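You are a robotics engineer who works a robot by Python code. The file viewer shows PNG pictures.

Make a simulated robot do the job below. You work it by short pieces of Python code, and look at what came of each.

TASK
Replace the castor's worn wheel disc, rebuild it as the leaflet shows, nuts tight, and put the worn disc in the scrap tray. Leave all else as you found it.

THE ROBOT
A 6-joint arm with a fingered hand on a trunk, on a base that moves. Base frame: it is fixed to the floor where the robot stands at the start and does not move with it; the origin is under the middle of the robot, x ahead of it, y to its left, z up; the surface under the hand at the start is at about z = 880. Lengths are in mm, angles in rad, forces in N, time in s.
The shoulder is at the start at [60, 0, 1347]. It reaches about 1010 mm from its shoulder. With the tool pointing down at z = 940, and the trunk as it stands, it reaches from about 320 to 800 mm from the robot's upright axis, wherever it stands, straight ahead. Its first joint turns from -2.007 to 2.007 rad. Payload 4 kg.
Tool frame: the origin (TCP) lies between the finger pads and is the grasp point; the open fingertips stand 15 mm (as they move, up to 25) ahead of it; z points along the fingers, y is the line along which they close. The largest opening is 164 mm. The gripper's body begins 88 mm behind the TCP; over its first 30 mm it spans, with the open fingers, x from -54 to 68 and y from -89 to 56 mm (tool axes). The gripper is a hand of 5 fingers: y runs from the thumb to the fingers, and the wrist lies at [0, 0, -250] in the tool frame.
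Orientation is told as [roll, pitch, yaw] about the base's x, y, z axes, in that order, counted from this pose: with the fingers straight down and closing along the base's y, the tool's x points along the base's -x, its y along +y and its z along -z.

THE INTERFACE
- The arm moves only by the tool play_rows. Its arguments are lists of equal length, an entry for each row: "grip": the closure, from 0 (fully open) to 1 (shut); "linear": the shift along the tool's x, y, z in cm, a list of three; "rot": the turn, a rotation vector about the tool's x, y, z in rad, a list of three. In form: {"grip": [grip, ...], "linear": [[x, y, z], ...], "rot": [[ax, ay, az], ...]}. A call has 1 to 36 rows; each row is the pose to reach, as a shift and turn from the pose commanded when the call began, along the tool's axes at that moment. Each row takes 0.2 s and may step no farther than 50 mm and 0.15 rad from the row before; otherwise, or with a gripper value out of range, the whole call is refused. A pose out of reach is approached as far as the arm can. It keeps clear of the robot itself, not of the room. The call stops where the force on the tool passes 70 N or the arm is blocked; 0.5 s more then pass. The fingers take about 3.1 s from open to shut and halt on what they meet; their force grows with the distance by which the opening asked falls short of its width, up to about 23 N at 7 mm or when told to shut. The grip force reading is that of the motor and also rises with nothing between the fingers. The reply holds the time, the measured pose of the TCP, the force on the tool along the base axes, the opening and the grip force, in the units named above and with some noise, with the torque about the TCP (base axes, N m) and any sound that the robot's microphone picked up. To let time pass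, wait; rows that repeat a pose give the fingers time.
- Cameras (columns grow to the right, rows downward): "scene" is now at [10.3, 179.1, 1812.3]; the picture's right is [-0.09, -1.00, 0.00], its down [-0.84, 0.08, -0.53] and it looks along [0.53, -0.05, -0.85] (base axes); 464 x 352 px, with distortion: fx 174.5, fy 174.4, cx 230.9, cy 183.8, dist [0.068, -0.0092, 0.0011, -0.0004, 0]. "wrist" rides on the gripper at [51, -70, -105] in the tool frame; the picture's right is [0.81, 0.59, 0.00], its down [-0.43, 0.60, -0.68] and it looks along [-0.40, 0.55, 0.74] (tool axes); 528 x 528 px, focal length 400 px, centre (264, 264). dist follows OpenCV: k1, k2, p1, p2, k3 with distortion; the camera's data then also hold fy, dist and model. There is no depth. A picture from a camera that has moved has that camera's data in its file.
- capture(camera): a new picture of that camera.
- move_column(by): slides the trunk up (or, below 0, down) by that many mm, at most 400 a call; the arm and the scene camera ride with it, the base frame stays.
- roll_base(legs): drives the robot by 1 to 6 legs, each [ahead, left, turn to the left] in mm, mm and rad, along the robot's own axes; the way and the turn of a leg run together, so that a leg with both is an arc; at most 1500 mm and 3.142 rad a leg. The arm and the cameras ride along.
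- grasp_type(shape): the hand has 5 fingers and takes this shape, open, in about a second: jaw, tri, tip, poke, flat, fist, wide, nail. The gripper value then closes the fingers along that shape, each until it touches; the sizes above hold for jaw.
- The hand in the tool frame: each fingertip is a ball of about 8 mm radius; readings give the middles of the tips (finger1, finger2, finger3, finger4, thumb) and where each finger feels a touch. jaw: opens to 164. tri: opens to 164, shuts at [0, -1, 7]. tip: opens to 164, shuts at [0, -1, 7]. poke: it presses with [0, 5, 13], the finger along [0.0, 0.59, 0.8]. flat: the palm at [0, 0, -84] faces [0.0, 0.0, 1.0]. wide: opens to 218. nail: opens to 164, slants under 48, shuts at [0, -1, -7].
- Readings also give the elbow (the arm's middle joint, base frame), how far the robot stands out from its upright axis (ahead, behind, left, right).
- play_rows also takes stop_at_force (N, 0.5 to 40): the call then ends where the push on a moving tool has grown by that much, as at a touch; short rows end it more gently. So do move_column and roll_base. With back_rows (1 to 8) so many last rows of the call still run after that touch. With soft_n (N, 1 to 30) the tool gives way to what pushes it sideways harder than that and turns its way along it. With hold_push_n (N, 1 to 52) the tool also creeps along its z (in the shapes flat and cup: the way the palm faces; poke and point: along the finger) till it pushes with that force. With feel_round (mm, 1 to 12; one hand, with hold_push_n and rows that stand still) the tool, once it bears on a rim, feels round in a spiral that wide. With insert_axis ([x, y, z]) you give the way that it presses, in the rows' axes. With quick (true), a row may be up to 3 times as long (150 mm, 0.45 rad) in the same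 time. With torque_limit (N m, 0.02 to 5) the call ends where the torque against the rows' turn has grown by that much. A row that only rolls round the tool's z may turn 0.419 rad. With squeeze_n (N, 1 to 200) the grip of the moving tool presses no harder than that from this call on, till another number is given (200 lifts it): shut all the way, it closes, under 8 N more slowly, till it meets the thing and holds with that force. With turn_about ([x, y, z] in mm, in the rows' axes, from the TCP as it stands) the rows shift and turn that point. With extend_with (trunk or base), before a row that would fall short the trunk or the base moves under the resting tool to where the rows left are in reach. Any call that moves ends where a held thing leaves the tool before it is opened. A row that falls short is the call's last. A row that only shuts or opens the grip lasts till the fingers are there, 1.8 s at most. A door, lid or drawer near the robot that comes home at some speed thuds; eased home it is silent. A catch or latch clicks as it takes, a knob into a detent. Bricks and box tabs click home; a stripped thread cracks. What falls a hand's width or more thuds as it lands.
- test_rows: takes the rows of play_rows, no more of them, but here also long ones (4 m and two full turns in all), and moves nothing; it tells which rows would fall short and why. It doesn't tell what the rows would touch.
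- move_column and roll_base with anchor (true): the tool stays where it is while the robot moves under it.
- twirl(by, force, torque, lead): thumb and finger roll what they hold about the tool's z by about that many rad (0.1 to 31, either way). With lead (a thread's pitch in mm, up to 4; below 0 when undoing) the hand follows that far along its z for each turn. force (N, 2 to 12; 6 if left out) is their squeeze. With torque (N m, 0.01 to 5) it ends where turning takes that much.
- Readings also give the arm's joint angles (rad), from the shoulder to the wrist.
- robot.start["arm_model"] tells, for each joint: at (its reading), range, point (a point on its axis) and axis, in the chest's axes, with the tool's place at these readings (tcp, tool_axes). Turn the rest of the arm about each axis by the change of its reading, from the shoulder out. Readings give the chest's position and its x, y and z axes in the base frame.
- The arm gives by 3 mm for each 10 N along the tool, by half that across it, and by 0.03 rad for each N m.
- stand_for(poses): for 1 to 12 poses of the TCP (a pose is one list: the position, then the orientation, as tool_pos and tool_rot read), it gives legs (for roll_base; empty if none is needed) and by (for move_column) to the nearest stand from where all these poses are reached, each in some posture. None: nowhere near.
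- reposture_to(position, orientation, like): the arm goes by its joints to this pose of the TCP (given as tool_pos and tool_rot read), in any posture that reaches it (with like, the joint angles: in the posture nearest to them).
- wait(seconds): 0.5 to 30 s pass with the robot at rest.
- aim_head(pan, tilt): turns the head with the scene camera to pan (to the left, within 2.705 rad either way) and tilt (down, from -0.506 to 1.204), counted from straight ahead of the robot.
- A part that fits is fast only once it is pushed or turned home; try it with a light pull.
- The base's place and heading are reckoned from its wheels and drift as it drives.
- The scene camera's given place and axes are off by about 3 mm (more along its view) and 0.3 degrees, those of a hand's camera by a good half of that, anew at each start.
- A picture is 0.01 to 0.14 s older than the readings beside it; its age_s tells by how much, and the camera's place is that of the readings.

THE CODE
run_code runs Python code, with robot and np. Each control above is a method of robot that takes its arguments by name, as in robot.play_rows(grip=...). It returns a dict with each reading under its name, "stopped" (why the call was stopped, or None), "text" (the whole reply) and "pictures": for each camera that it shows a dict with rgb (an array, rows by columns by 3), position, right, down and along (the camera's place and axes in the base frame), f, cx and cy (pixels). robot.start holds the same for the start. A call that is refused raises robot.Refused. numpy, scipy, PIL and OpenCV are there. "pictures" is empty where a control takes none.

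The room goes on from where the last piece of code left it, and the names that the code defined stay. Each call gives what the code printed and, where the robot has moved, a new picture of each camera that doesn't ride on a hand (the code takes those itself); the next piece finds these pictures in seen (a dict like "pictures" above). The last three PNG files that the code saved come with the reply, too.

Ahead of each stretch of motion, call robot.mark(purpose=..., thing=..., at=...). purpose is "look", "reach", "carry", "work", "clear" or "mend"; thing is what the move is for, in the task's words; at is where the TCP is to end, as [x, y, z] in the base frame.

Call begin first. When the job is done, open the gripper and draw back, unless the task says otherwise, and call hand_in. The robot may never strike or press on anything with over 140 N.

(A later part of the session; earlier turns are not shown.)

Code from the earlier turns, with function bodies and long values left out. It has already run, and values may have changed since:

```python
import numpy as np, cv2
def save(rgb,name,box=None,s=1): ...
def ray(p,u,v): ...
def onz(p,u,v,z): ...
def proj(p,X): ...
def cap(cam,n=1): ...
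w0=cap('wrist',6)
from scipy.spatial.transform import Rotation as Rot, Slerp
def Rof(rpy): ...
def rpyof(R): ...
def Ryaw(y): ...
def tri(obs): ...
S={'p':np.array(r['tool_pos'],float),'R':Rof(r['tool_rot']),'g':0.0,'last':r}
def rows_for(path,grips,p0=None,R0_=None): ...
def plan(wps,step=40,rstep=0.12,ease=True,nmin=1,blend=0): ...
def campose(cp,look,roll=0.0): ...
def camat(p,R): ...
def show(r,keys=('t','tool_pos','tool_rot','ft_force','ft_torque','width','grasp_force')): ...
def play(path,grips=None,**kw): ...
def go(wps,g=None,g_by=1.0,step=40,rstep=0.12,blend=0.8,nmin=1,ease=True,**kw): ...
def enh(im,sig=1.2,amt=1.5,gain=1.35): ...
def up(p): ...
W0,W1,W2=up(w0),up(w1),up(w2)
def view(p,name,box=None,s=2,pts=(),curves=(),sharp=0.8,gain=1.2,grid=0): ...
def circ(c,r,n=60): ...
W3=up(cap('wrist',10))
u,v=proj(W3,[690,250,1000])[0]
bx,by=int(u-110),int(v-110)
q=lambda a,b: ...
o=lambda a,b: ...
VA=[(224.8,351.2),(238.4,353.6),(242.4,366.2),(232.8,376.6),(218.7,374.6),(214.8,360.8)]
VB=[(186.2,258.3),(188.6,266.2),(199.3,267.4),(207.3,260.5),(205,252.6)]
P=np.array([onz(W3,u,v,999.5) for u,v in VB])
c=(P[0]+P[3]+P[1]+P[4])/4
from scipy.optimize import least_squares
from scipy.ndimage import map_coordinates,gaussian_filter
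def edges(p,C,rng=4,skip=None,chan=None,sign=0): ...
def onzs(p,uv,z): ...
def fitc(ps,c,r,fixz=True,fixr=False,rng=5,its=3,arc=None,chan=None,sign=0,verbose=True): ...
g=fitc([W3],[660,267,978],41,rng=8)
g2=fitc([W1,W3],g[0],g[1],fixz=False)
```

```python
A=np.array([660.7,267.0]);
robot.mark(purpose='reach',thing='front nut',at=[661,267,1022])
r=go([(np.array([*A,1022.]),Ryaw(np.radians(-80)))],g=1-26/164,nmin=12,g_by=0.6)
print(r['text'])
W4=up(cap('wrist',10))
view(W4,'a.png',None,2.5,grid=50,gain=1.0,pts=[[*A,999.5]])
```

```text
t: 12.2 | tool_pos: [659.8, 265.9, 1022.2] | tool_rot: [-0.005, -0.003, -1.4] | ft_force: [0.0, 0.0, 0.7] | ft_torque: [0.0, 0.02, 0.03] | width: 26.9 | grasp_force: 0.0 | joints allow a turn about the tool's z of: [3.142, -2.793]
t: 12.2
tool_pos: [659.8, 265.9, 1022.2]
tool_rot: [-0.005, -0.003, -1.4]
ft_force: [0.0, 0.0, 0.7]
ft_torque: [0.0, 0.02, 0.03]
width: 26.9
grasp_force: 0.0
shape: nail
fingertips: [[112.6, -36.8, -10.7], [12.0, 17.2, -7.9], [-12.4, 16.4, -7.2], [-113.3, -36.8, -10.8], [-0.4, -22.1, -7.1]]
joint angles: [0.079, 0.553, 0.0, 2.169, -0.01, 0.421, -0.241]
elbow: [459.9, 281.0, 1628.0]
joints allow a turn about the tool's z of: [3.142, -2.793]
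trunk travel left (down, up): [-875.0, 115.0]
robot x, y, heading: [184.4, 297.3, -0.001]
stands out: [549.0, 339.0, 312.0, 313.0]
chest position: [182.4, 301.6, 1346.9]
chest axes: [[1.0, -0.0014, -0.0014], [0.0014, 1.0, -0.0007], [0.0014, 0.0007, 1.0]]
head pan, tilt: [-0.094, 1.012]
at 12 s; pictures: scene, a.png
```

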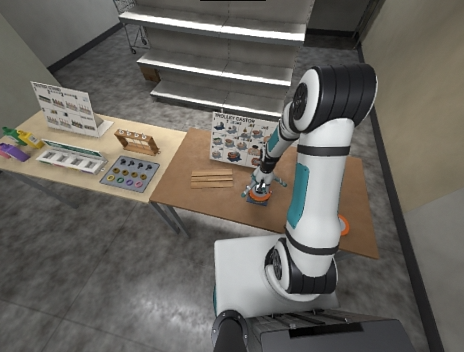

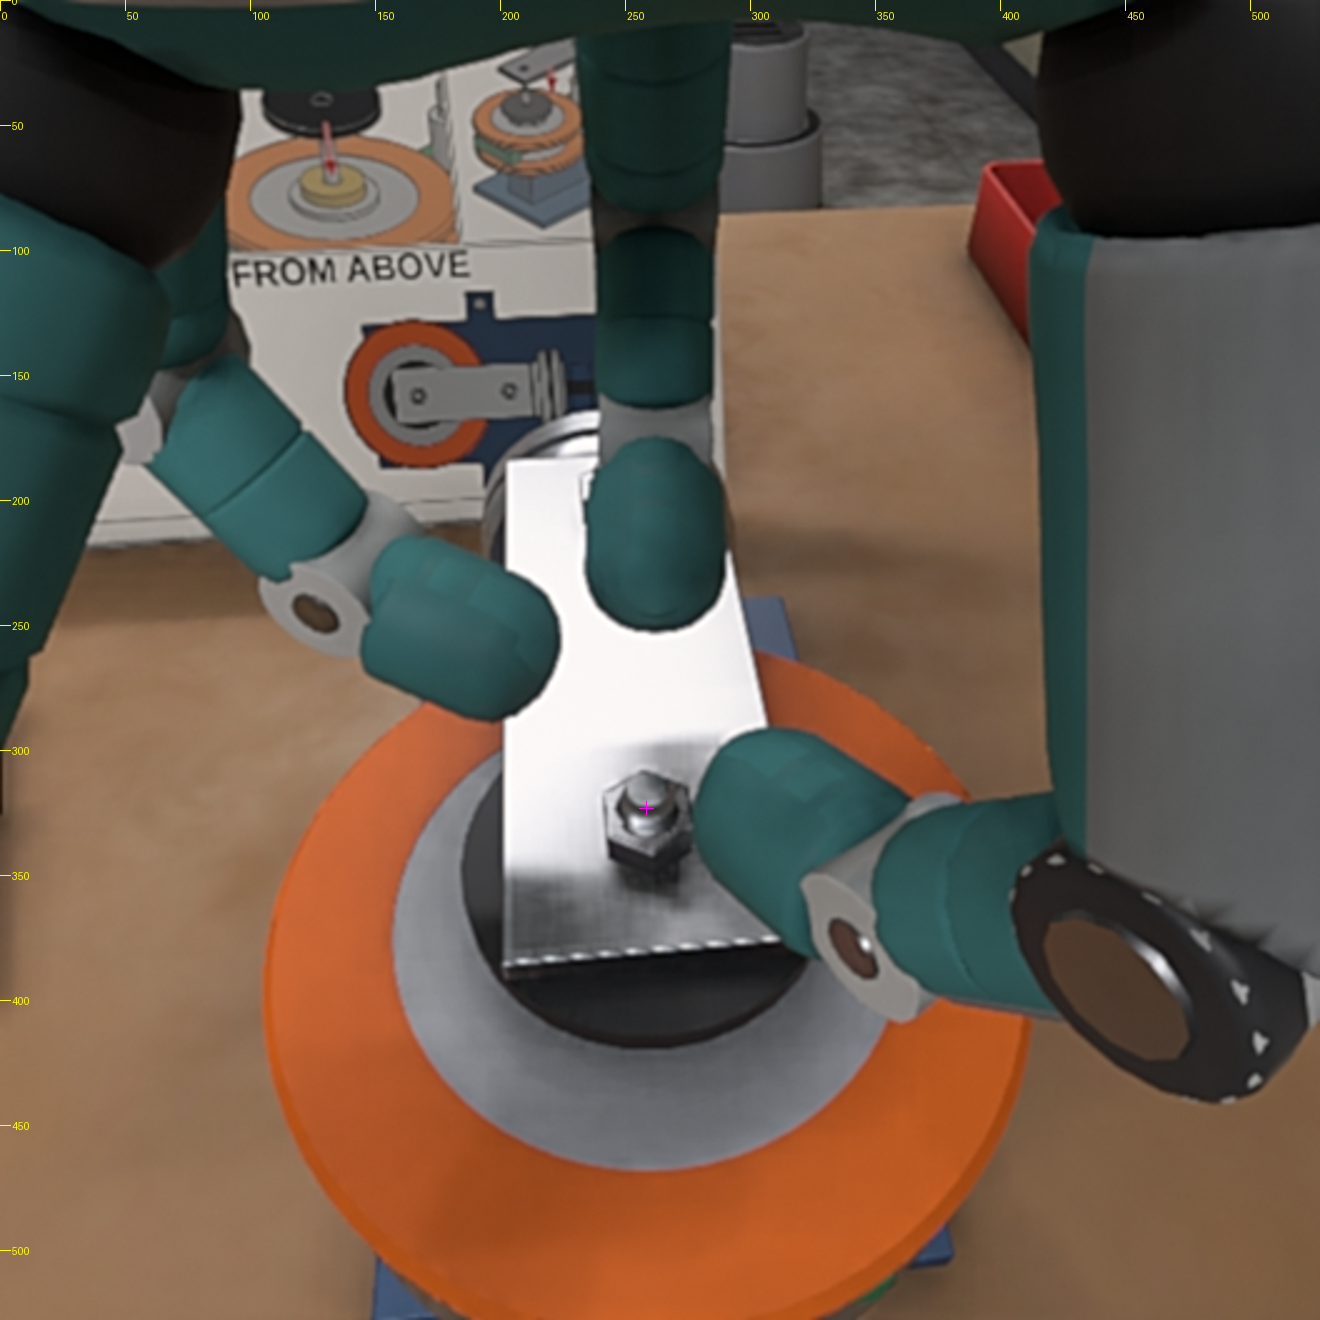

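```python
for z in (972,974.5,977):
    for nm,p_ in (('W1',W1),('W3',W3),('W4',W4)):
        print(nm,z,end=' ');fitc([p_],[660.5,267,z],42.5,rng=6,chan=(1,0,-1),sign=1)
fitc([W3,W4],[660.5,267,975],42.5,fixz=False,chan=(1,0,-1),sign=1)
fitc([W1,W3,W4],[660.5,267,975],42.5,fixz=False,chan=(1,0,-1),sign=1)
view(W4,'a.png',(230,298,290,358),16,grid=5,gain=1.1)
print(tri([(W3,*np.mean(VA,0)),(W4,258.7,326.5)]))
print(tri([(W3,113+496/6,201+1290/6),(W4,503/2.5,964/2.5)]))
f=np.array(r['fingertips']);Rt=Rof(r['tool_rot']);F=np.array(r['tool_pos'])+f@Rt.T
def sph(p,c,rad):
    d=c-p['position'];d/=np.linalg.norm(d);a=np.cross(d,[0,0,1]);a/=np.linalg.norm(a);b=np.cross(d,a);t=np.linspace(0,2*np.pi,50)
    return c+rad*(np.cos(t)[:,None]*a+np.sin(t)[:,None]*b)
view(W4,'b.png',(130,160,380,400),5,curves=[sph(W4,F[i],8) for i in(1,2,4)],pts=[F[i] for i in(1,2,4)])
```

```text
W1 972 circle [660.45 269.67 972.  ] r 43.38 n 97 inl 63 med 0.30
W3 972 circle [661.78 266.56 972.  ] r 43.37 n 98 inl 96 med 0.03
W4 972 circle [660.66 266.68 972.  ] r 43.50 n 70 inl 68 med 0.03
W1 974.5 circle [659.26 266.71 974.5 ] r 42.40 n 95 inl 71 med 0.08
W3 974.5 circle [660.71 267.16 974.5 ] r 42.87 n 98 inl 96 med 0.03
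W4 974.5 circle [659.41 267.28 974.5 ] r 42.80 n 70 inl 68 med 0.03
W1 977 circle [658.55 264.46 977.  ] r 42.06 n 95 inl 71 med 0.08
W3 977 circle [659.65 267.76 977.  ] r 42.38 n 98 inl 96 med 0.03
W4 977 circle [658.15 267.88 977.  ] r 42.10 n 70 inl 68 med 0.03
circle [662.63 266.05 969.57] r 43.89 n 168 inl 163 med 0.18
circle [659.88 267.21 974.58] r 42.93 n 264 inl 190 med 0.26
(array([668.1 , 263.29, 985.05]), [array([-0.2,  0.2]), array([ 0.3, -0.1])])
(array([655.2 , 293.85, 982.82]), [array([-0.3,  0.8]), array([ 0.5, -0.9])])
at 12 s; pictures: a.png, b.png
```

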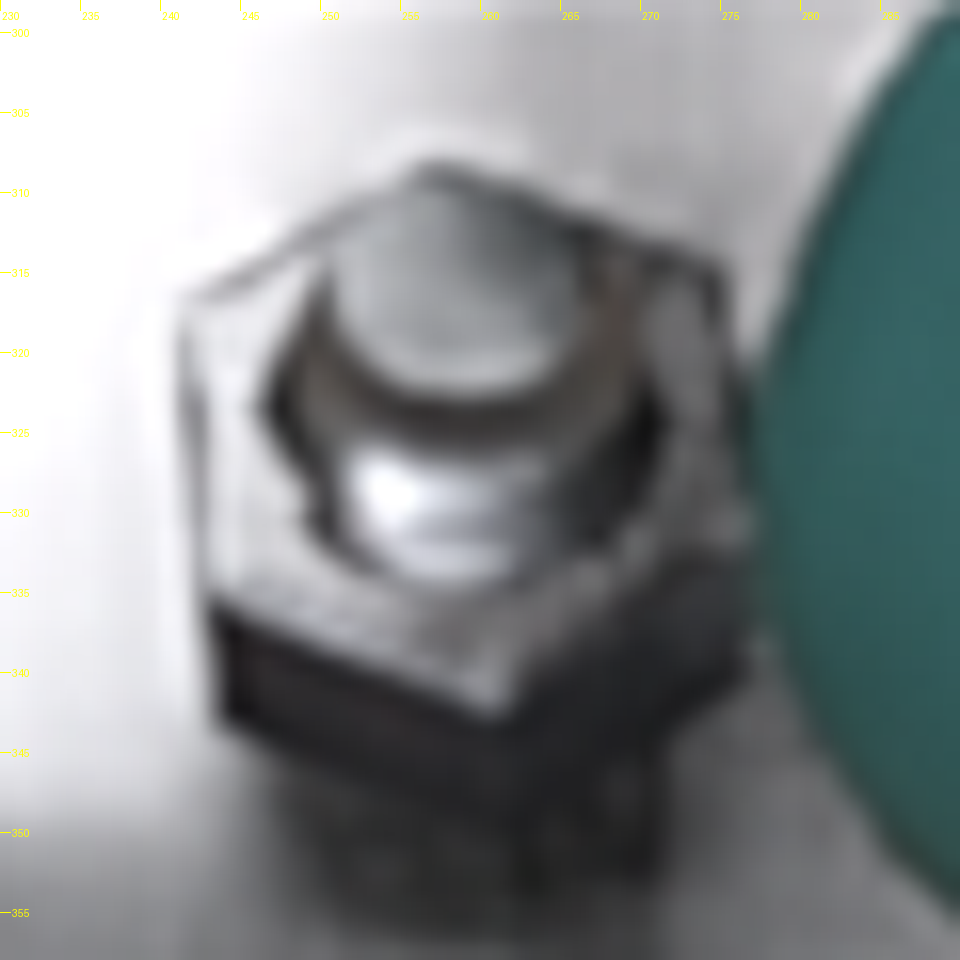

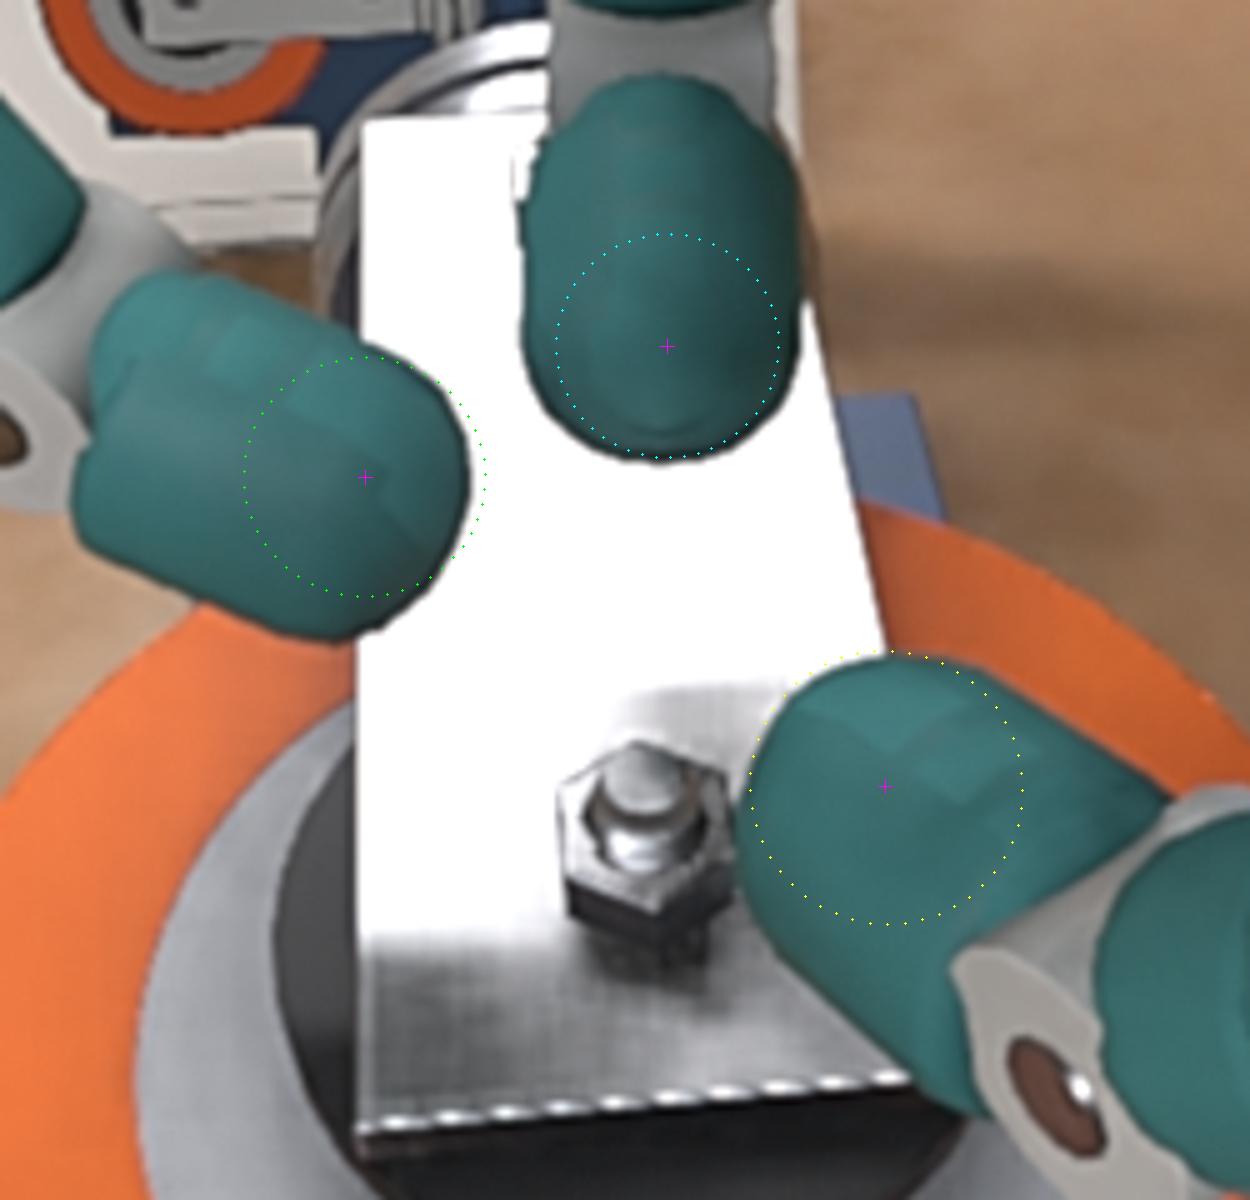

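```python
def meas():
    r=S['last'];return np.array(r['tool_pos'],float),Rof(r['tool_rot'])
def err():
    p,R=meas();return p-S['p']
A=np.array([660.3,266.6]);Rn=Ryaw(np.radians(-80))
tcp=np.array([*A,0])-Rn@np.array([0,-1,0.]);e0=err();e0[2]=0
robot.mark(purpose='reach',thing='front nut',at=[661,267,994])
path=[(tcp-e0+[0,0,z],Rn) for z in (1015,1008,1003,1000,998,996.5,995,993.5,992,990.5,989)]
r=play(path,stop_at_force=3)
print(r['text'])
W5=up(cap('wrist',10))
view(W5,'a.png',(130,140,400,400),5,gain=1.1,pts=[[*A,999.5]])
```

```text
t: 15.1 | tool_pos: [661.5, 267.7, 995.3] | tool_rot: [-0.005, -0.003, -1.4] | ft_force: [0.0, -0.8, 2.5] | ft_torque: [-0.01, 0.01, 0.0] | width: 26.0 | grasp_force: 0.0 | joints allow a turn about the tool's z of: [3.142, -2.793] | stopped in row 11: the force on the tool changed by as much as was asked; the commanded pose now lies on the row's line, as far along as the tool got
t: 15.1
tool_pos: [661.5, 267.7, 995.3]
tool_rot: [-0.005, -0.003, -1.4]
ft_force: [0.0, -0.8, 2.5]
ft_torque: [-0.01, 0.01, 0.0]
width: 26.0
grasp_force: 0.0
shape: nail
fingertips: [[112.9, -36.3, -11.8], [12.0, 17.2, -7.9], [-12.4, 16.4, -7.2], [-113.2, -35.5, -10.7], [-0.4, -21.2, -6.8]]
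joint angles: [0.075, 0.63, 0.0, 2.145, -0.01, 0.368, -0.237]
elbow: [480.6, 281.6, 1610.3]
joints allow a turn about the tool's z of: [3.142, -2.793]
trunk travel left (down, up): [-876.0, 114.0]
robot x, y, heading: [184.4, 297.3, -0.001]
stands out: [551.0, 339.0, 312.0, 313.0]
chest position: [182.3, 301.6, 1346.8]
chest axes: [[1.0, -0.0014, -0.0013], [0.0014, 1.0, -0.0007], [0.0013, 0.0007, 1.0]]
head pan, tilt: [-0.094, 1.012]
stopped in row 11: the force on the tool changed by as much as was asked; the commanded pose now lies on the row's line, as far along as the tool got
at 15 s; pictures: scene, a.png
```

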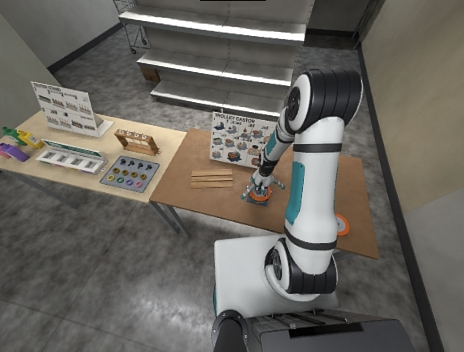

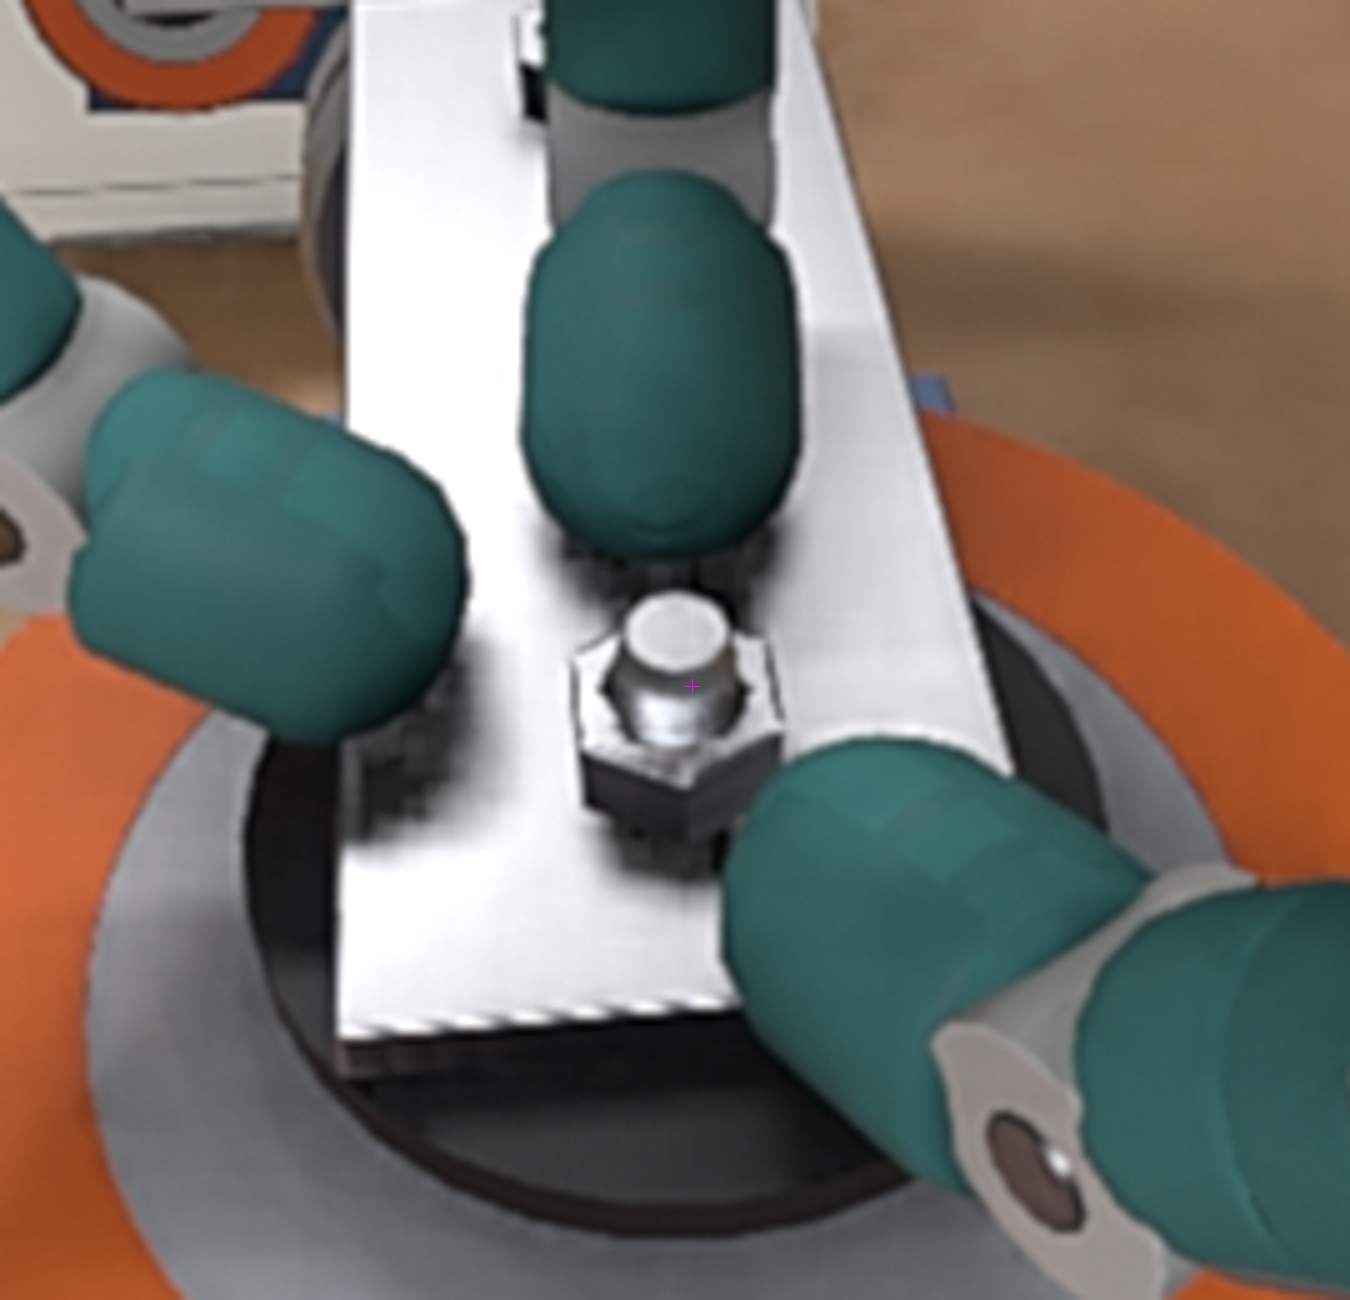

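```python
def sync(r):
    S['last']=r;S['p']=np.array(r['tool_pos'],float);S['R']=Rof(r['tool_rot']);S['g']=1-r['width']/164
robot.mark(purpose='work',thing='front nut',at=[661,267,996])
r=robot.twirl(by=-1.6,force=10,lead=-1.25,torque=1.0);sync(r)
print(r['text'])
W6=up(cap('wrist',10))
view(W6,'a.png',(180,190,350,360),7,gain=1.1,pts=[[*A,999.5]])
```

```text
t: 30.6
tool_pos: [659.0, 267.5, 999.5]
tool_rot: [-0.004, 0.002, 0.332]
ft_force: [0.3, -0.1, -0.2]
mean force: [0.26, 0.12, 0.52]
ft_torque: [-0.01, -0.03, 0.02]
width: 17.5
grasp_force: 0.0
shape: nail
fingertips: [[111.3, -35.6, -9.5], [10.0, 13.9, -6.7], [-9.8, 14.2, -7.4], [-112.5, -36.8, -10.3], [0.7, -15.5, -8.0]]
joint angles: [0.075, 0.613, 0.0, 2.159, -0.01, 0.368, -1.969]
elbow: [474.7, 283.6, 1615.0]
trunk travel left (down, up): [-875.0, 115.0]
robot x, y, heading: [184.4, 297.3, -0.001]
stands out: [608.0, 339.0, 312.0, 313.0]
chest position: [182.5, 301.6, 1346.9]
chest axes: [[1.0, -0.0014, -0.0015], [0.0014, 1.0, -0.0007], [0.0015, 0.0007, 1.0]]
head pan, tilt: [-0.094, 1.012]
fingers rolled: -1.606
strokes: 3
at 31 s; pictures: scene, a.png
```

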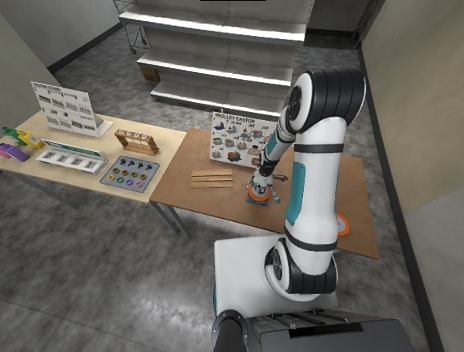

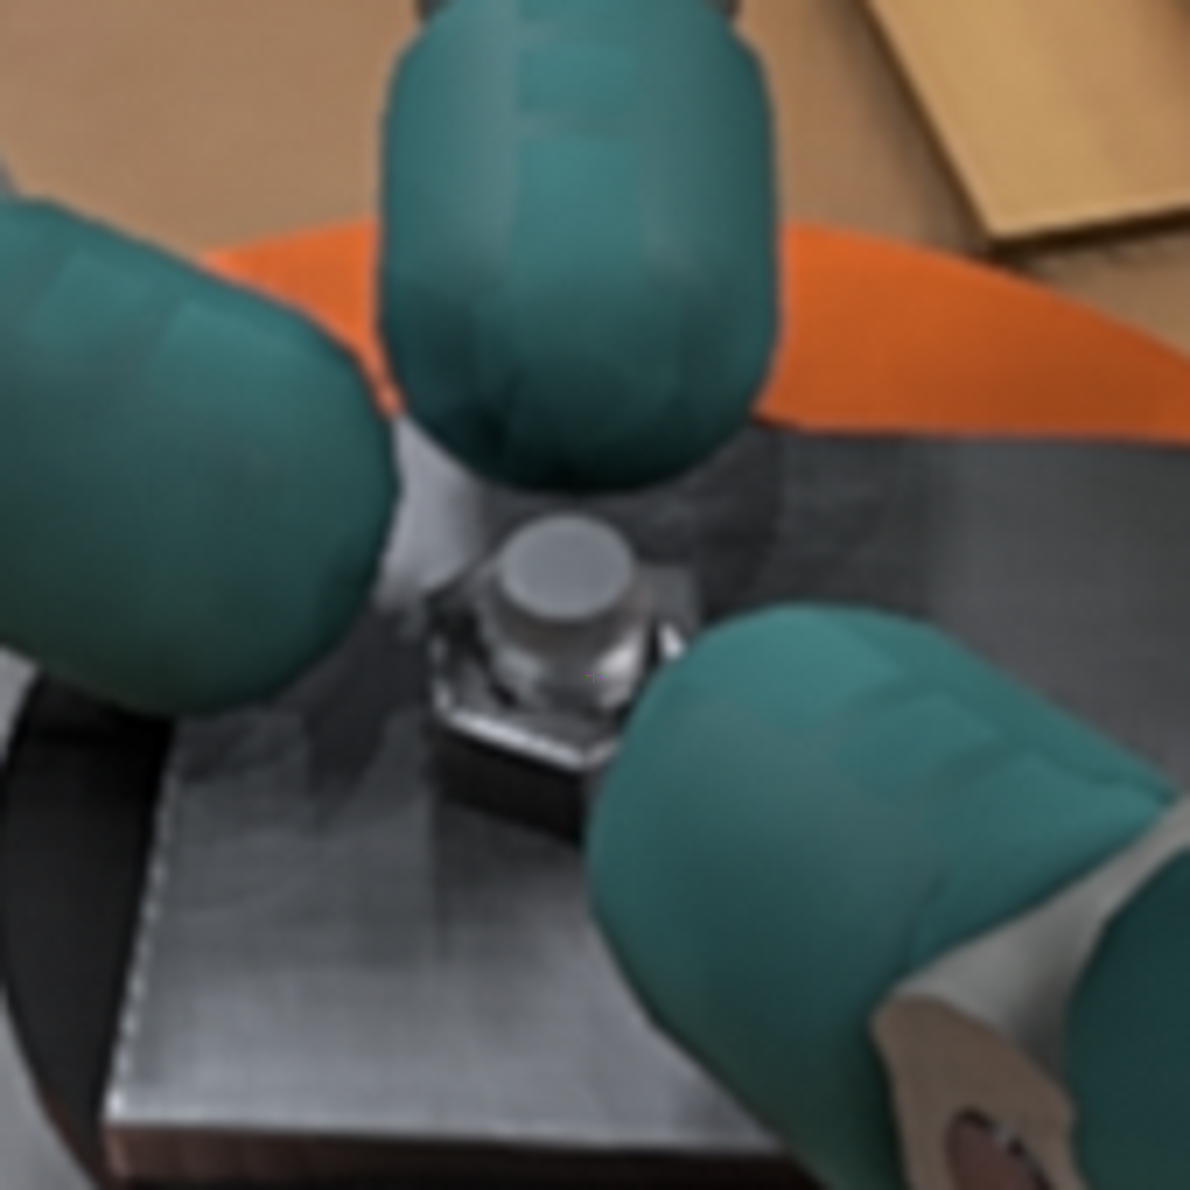

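```python
view(W6,'a.png',(232,255,292,315),16,gain=1.8,grid=5)
view(W5,'b.png',(236,252,296,312),16,gain=1.0,grid=5)
view(W6,'c.png',None,2.5,gain=1.3,grid=50)
for z in (972,975):
    for nm,p_ in (('W5',W5),('W6',W6)):
        print(nm,z,end=' ');fitc([p_],[660.5,267,z],42.5,rng=8,chan=(1,0,-1),sign=1)
```

```text
W5 972 circle [660.79 267.38 972.  ] r 43.78 n 76 inl 72 med 0.05
W6 972 circle [659.76 269.05 972.  ] r 44.23 n 66 inl 64 med 0.04
W5 975 circle [658.98 268.3  975.  ] r 42.75 n 76 inl 72 med 0.05
W6 975 circle [659.2  267.15 975.  ] r 43.24 n 66 inl 64 med 0.04
at 31 s; pictures: a.png, b.png, c.png
```

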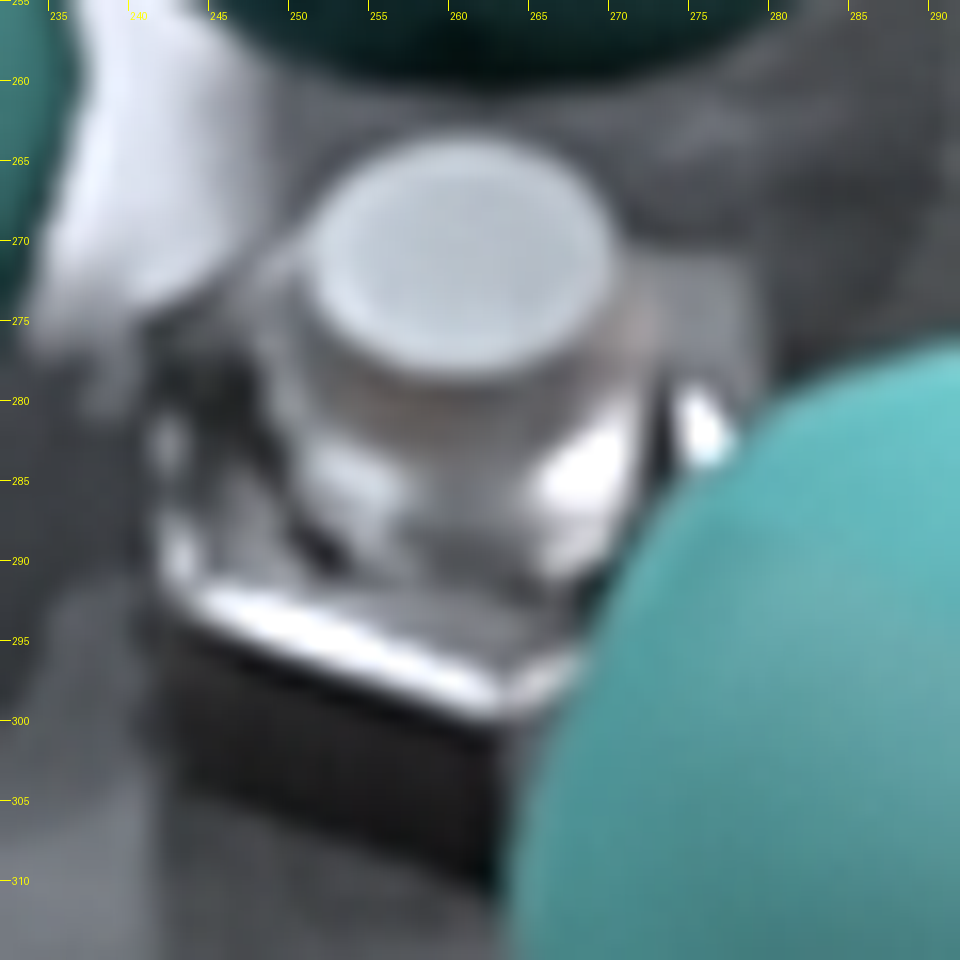

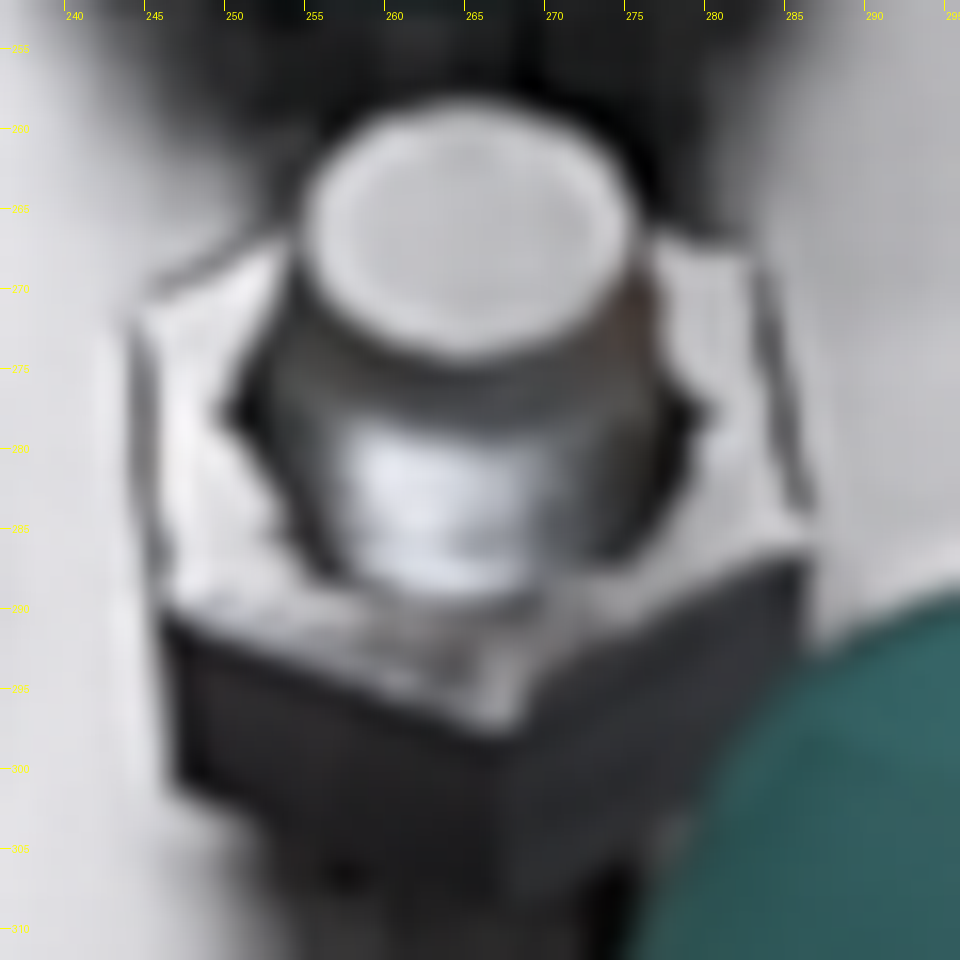

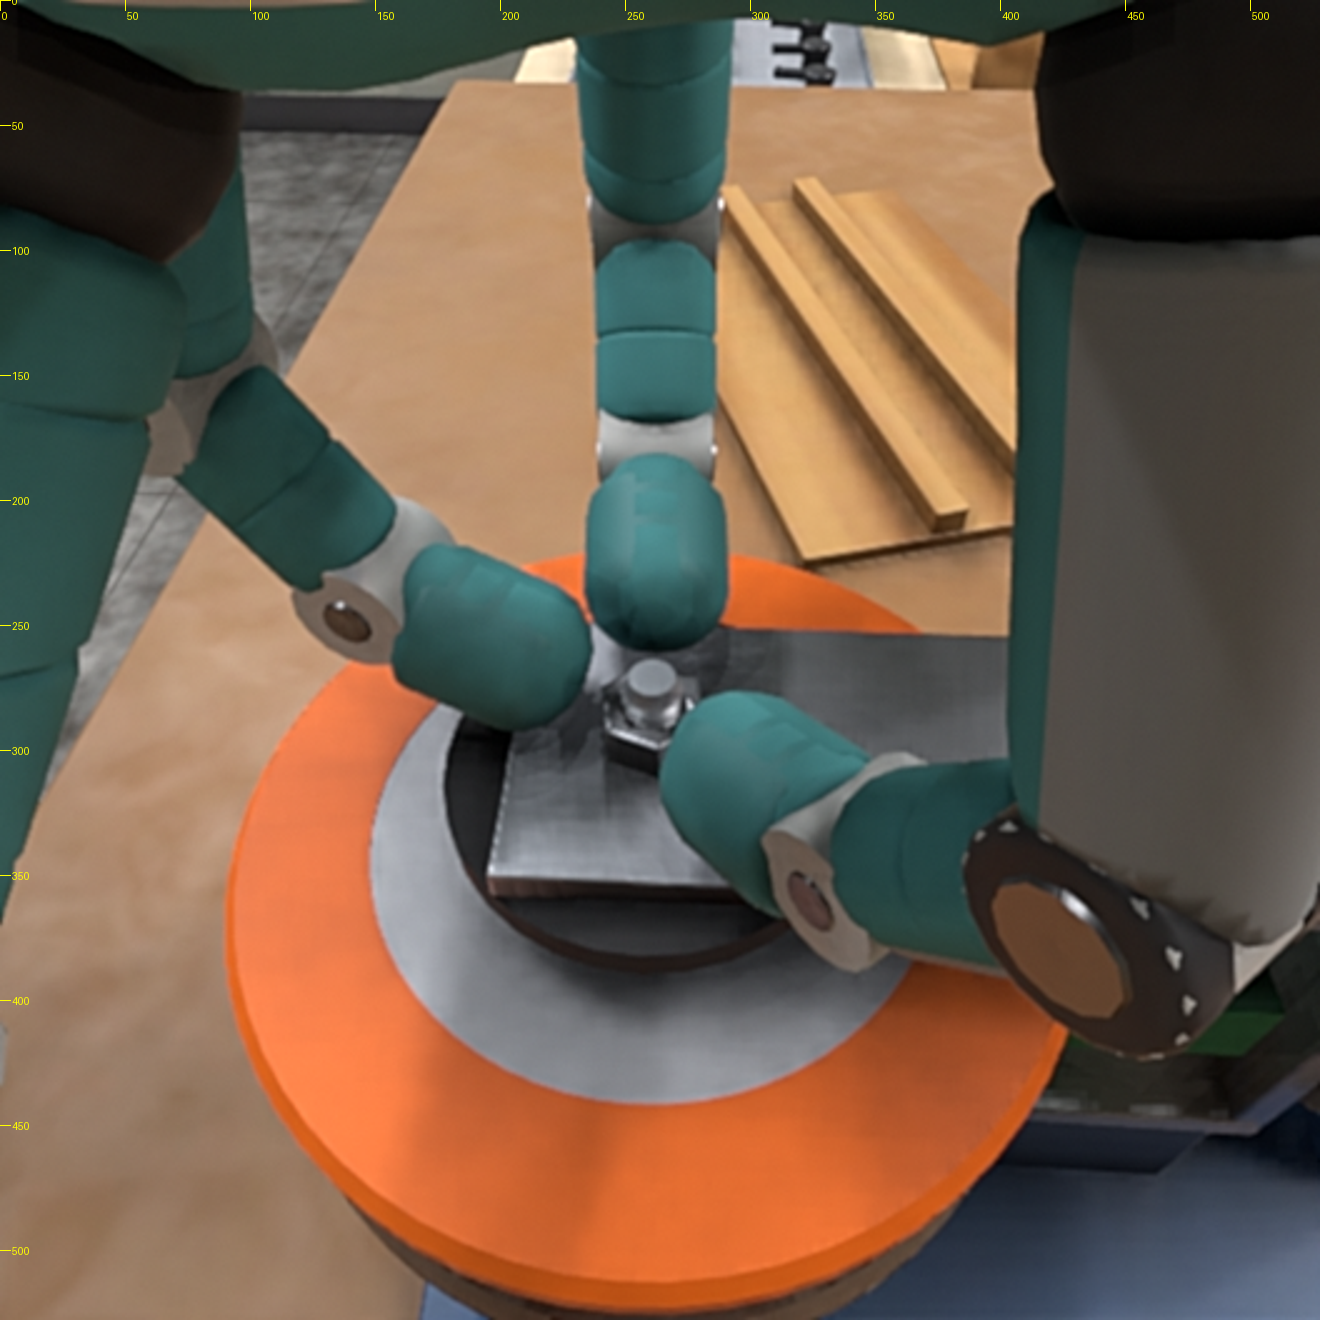

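```python
X,e=tri([(W5,265.2,266.4),(W6,260.8,271.0),(W4,258.7,315.8),(W3,227.7,357.8)]);print(X,e)
print(tri([(W5,265.2,266.4),(W6,260.8,271.0)]))
print('nut top',tri([(W5,265.2,278.0),(W6,260.8,282.0)]))
robot.mark(purpose='work',thing='front nut',at=[659,267.5,1005])
r=play([(S['p']+[0,0,-2.0],S['R'])])
r=robot.twirl(by=-20,force=7,lead=-1.25);sync(r)
print(r['text'])
W7=up(cap('wrist',10))
view(W7,'a.png',(180,190,350,360),7,gain=1.3,pts=[X])
```

```text
[ 659.66  267.77 1006.65] [array([ 1.2, -1.3]), array([ 1.2, -0.4]), array([-0.9, -0.5]), array([0.6, 1.9])]
(array([ 659.45,  268.16, 1006.26]), [array([0.3, 0.4]), array([ 0.3, -0.3])])
nut top (array([ 659.42,  268.11, 1000.65]), [array([0.4, 0.4]), array([ 0.3, -0.4])])
t: 31.2 | tool_pos: [659.1, 267.5, 997.5] | tool_rot: [-0.002, 0.002, 0.332] | ft_force: [-0.8, 0.6, -0.1] | ft_torque: [0.01, 0.01, 0.01] | width: 17.5 | grasp_force: 0.1 | joints allow a turn about the tool's z of: [4.887, -1.047]
t: 48.0
tool_pos: [658.7, 266.3, 1005.8]
tool_rot: [-0.004, 0.013, 1.034]
ft_force: [-2.2, -0.4, 1.5]
ft_torque: [0.02, 0.01, -0.03]
width: 0.0
grasp_force: 6.5
shape: nail
fingertips: [[110.6, -36.0, -8.5], [6.3, 5.7, -7.5], [-6.8, 6.8, -6.4], [-110.5, -36.1, -8.2], [0.1, -5.8, -7.8]]
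joint angles: [0.07, 0.595, 0.0, 2.162, -0.035, 0.386, -2.646]
elbow: [471.0, 284.3, 1618.0]
trunk travel left (down, up): [-875.0, 115.0]
robot x, y, heading: [184.4, 297.3, -0.001]
stands out: [578.0, 339.0, 312.0, 313.0]
chest position: [182.2, 301.6, 1346.8]
chest axes: [[1.0, -0.0014, -0.0012], [0.0014, 1.0, -0.0007], [0.0012, 0.0007, 1.0]]
head pan, tilt: [-0.094, 1.012]
fingers rolled: -3.84
strokes: 2
stopped: the grip shut on nothing
at 48 s; pictures: scene, a.png
```

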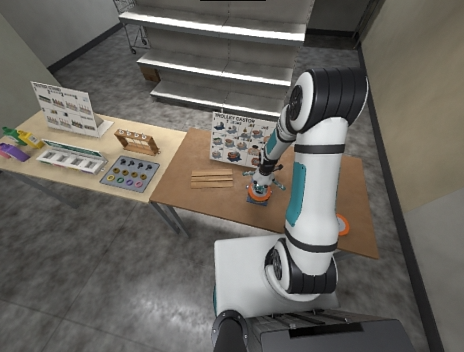

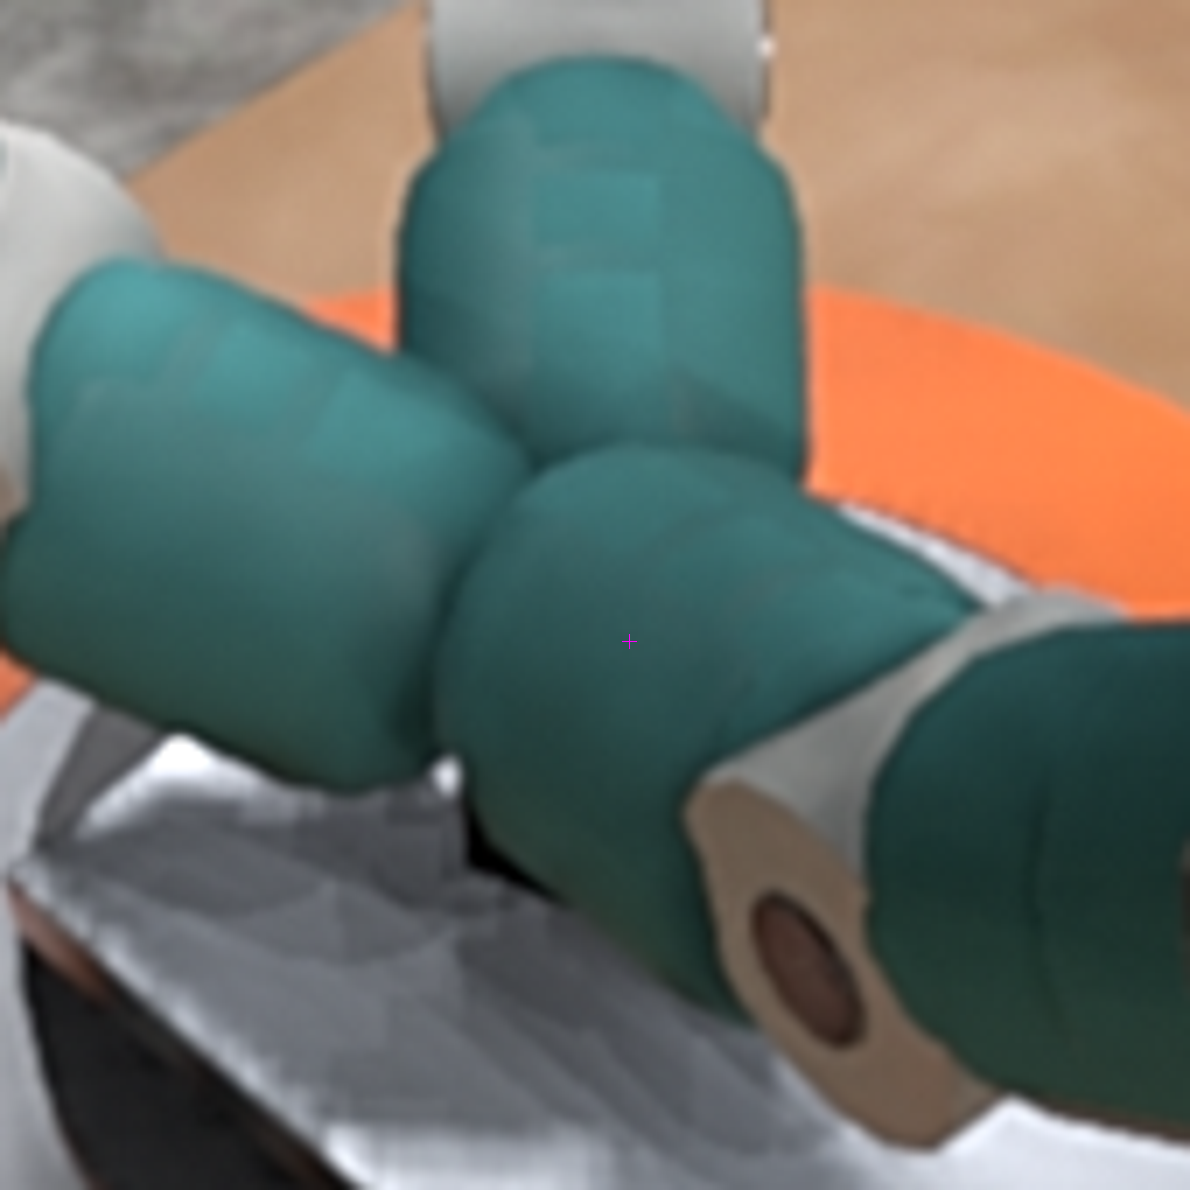

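```python
def adj(p,x,d=np.zeros(3)):
    Rc=np.stack([p['right'],p['down'],p['along']],1);q=dict(p)
    q['position']=p['position']+Rc@x[:3]+d;Rn_=Rc@Rot.from_rotvec(x[3:6]).as_matrix()
    q['right'],q['down'],q['along']=Rn_.T;return q
views=[W1,W3,W4,W5,W6,W7];E=[]
for p_ in views:
    c,rr=fitc([p_],[659.5,267.6,974.5],42.9,rng=8,chan=(1,0,-1),sign=1)
    e=edges(p_,circ(c,rr,120),1.5,None,(1,0,-1),1);d=np.linalg.norm(onzs(p_,e,c[2])[:,:2]-c[:2],axis=1)-rr;E.append(e[abs(d)<.25])
PT={'stud':[(1,227.7,357.8),(2,258.7,315.8),(3,265.2,266.4),(4,260.8,271.0)],
    'cNL':[(0,105+280/6,210+215/6),(1,113+496/6,201+1290/6),(2,130+357/5,160+1126/5),(3,130+338/5,140+1028/5)],
    'cNR':[(0,105+303/6,210+397/6),(1,113+1006/6,201+1131/6),(4,180+108/7,190+1118/7),(5,180+10/7,190+868/7)]}
X0={'stud':[659.5,268,1006],'cNL':[650,295,993],'cNR':[634,253,993]}
def res(x):
    cam=x[:6];c=x[6:9];rr=x[9];D=x[10:10+3*len(views)].reshape(-1,3);Ps=x[10+3*len(views):].reshape(-1,3)
    V=[adj(p_,cam,d) for p_,d in zip(views,D)];o=[cam[:3]/1.2,cam[3:]/0.002,D.ravel()/0.3]
    for v,e in zip(V,E): o.append((np.linalg.norm(onzs(v,e,c[2])[:,:2]-c[:2],axis=1)-rr)/0.25)
    for k,P_ in zip(PT,Ps):
        for i,u,v in PT[k]: o.append((proj(V[i],P_)[0]-[u,v])/0.6)
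    return np.concatenate(o)
s=least_squares(res,np.r_[np.zeros(6),659.5,267.6,974.5,42.9,np.zeros(3*len(views)),np.ravel(list(X0.values()))],x_scale=np.r_[1,1,1,.002,.002,.002,np.ones(4+3*len(views)+9)])
x=s.x;sd=np.sqrt(np.diag(np.linalg.inv(s.jac.T@s.jac)))
print('cam',x[:3],x[3:6]*1000,sd[:3],sd[3:6]*1000);print('disc',x[6:10],sd[6:10]);print(x[10:28].reshape(-1,3));print(x[28:].reshape(-1,3),sd[28:31])
CAL=x[:6].copy()
```

```text
circle [659.72 267.41 974.5 ] r 43.03 n 97 inl 63 med 0.30
circle [660.71 267.16 974.5 ] r 42.87 n 98 inl 96 med 0.03
circle [659.42 267.26 974.5 ] r 42.81 n 71 inl 67 med 0.04
circle [659.28 268.14 974.5 ] r 42.92 n 76 inl 72 med 0.05
circle [659.3  267.47 974.5 ] r 43.41 n 66 inl 64 med 0.04
circle [658.31 266.01 974.5 ] r 42.83 n 63 inl 58 med 0.06
cam [ 1.19 -0.36  0.3 ] [-2.32 -1.6  -0.69] [0.25 0.83 0.91] [0.88 0.98 1.4 ]
disc [659.52 266.6  974.39  42.9 ] [0.15 0.15 1.24 0.08]
[[-0.14  0.24 -0.02]
 [-0.65  0.08  0.23]
 [ 0.24  0.29  0.43]
 [ 0.47 -0.61  0.08]
 [-0.4   0.05 -1.04]
 [ 0.47 -0.06  0.33]]
[[ 659.55  266.76 1006.56]
 [ 650.36  293.96  992.54]
 [ 633.64  252.16  993.57]] [0.22 0.2  1.24]
at 48 s; pictures: none, as the robot has not moved
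```

```python
def wcap(n=10): return adj(up(cap('wrist',n)),CAL)
W1c,W2c,W3c,W4c,W5c,W6c,W7c=[adj(p_,CAL) for p_ in(W1,W2,W3,W4,W5,W6,W7)]
A=np.array([659.5,266.7])
G=lambda w:1-w/164
def yawnow():
    j=S['last']['joint angles'];y=rpyof(Rof(S['last']['tool_rot']))[2];y0=-j[0]-j[6]-np.pi/2
    return y+2*np.pi*np.round((y0-y)/(2*np.pi))
def spinrows(dyaw,dz=0.0,rate=0.40):
    n=int(np.ceil(abs(dyaw)/rate))+1;wg=np.ones(n);wg[0]=wg[-1]=.5;f=np.cumsum(wg)/wg.sum()
    return [(-dz*k/10,-dyaw*k) for k in f]
def playz(rows,grips,**kw):
    """rows: (shift along tool z in cm, roll about tool z)"""
    r=robot.play_rows(grip=[float(g) for g in grips],linear=[[0,0,float(a)] for a,b in rows],rot=[[0,0,float(b)] for a,b in rows],**kw)
    if r['stopped']: sync(r)
    else:
        S['p']=S['p']+S['R'][:,2]*rows[-1][0]*10;S['R']=S['R']@Rot.from_rotvec([0,0,rows[-1][1]]).as_matrix();S['last']=r
    S['g']=grips[-1];return r
robot.mark(purpose='mend',thing='front nut',at=[659.5,266.7,996.3])
y=yawnow()
r=play([(S['p'],S['R']),(np.array([*A,1002.]),Ryaw(y-0.12))],[G(22)]*2)
rows=spinrows(-4.3-(y-0.12),-5.5)
r=playz(rows,[G(22)]*len(rows));print(r['text'])
W8=wcap()
view(W8,'a.png',(180,190,350,360),7,gain=1.3,pts=[[*A,1006.5]])
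```

```text
t: 49.5 | tool_pos: [660.5, 269.3, 1001.0] | tool_rot: [0.002, 0.001, 0.914] | ft_force: [0.2, 0.4, -0.6] | ft_torque: [-0.01, 0.01, 0.0] | width: 21.3 | grasp_force: 0.0 | joints allow a turn about the tool's z of: [5.585, -0.349]
t: 52.9
tool_pos: [659.5, 267.4, 996.0]
tool_rot: [0.001, 0.001, 1.985]
ft_force: [0.0, 0.4, 0.6]
ft_torque: [0.0, 0.01, 0.02]
width: 21.3
grasp_force: 0.1
shape: nail
fingertips: [[112.9, -37.5, -10.3], [10.8, 15.2, -7.5], [-11.2, 15.1, -7.7], [-113.0, -37.3, -10.9], [0.0, -19.6, -7.5]]
joint angles: [0.077, 0.623, 0.0, 2.155, 0.0, 0.363, 2.651]
elbow: [476.7, 279.1, 1609.9]
joints allow a turn about the tool's z of: [0.349, -5.585]
trunk travel left (down, up): [-875.0, 115.0]
robot x, y, heading: [184.4, 297.3, -0.001]
stands out: [592.0, 339.0, 312.0, 313.0]
chest position: [182.5, 301.6, 1346.9]
chest axes: [[1.0, -0.0014, -0.0015], [0.0014, 1.0, -0.0007], [0.0015, 0.0007, 1.0]]
head pan, tilt: [-0.094, 1.012]
at 53 s; pictures: scene, a.png
```

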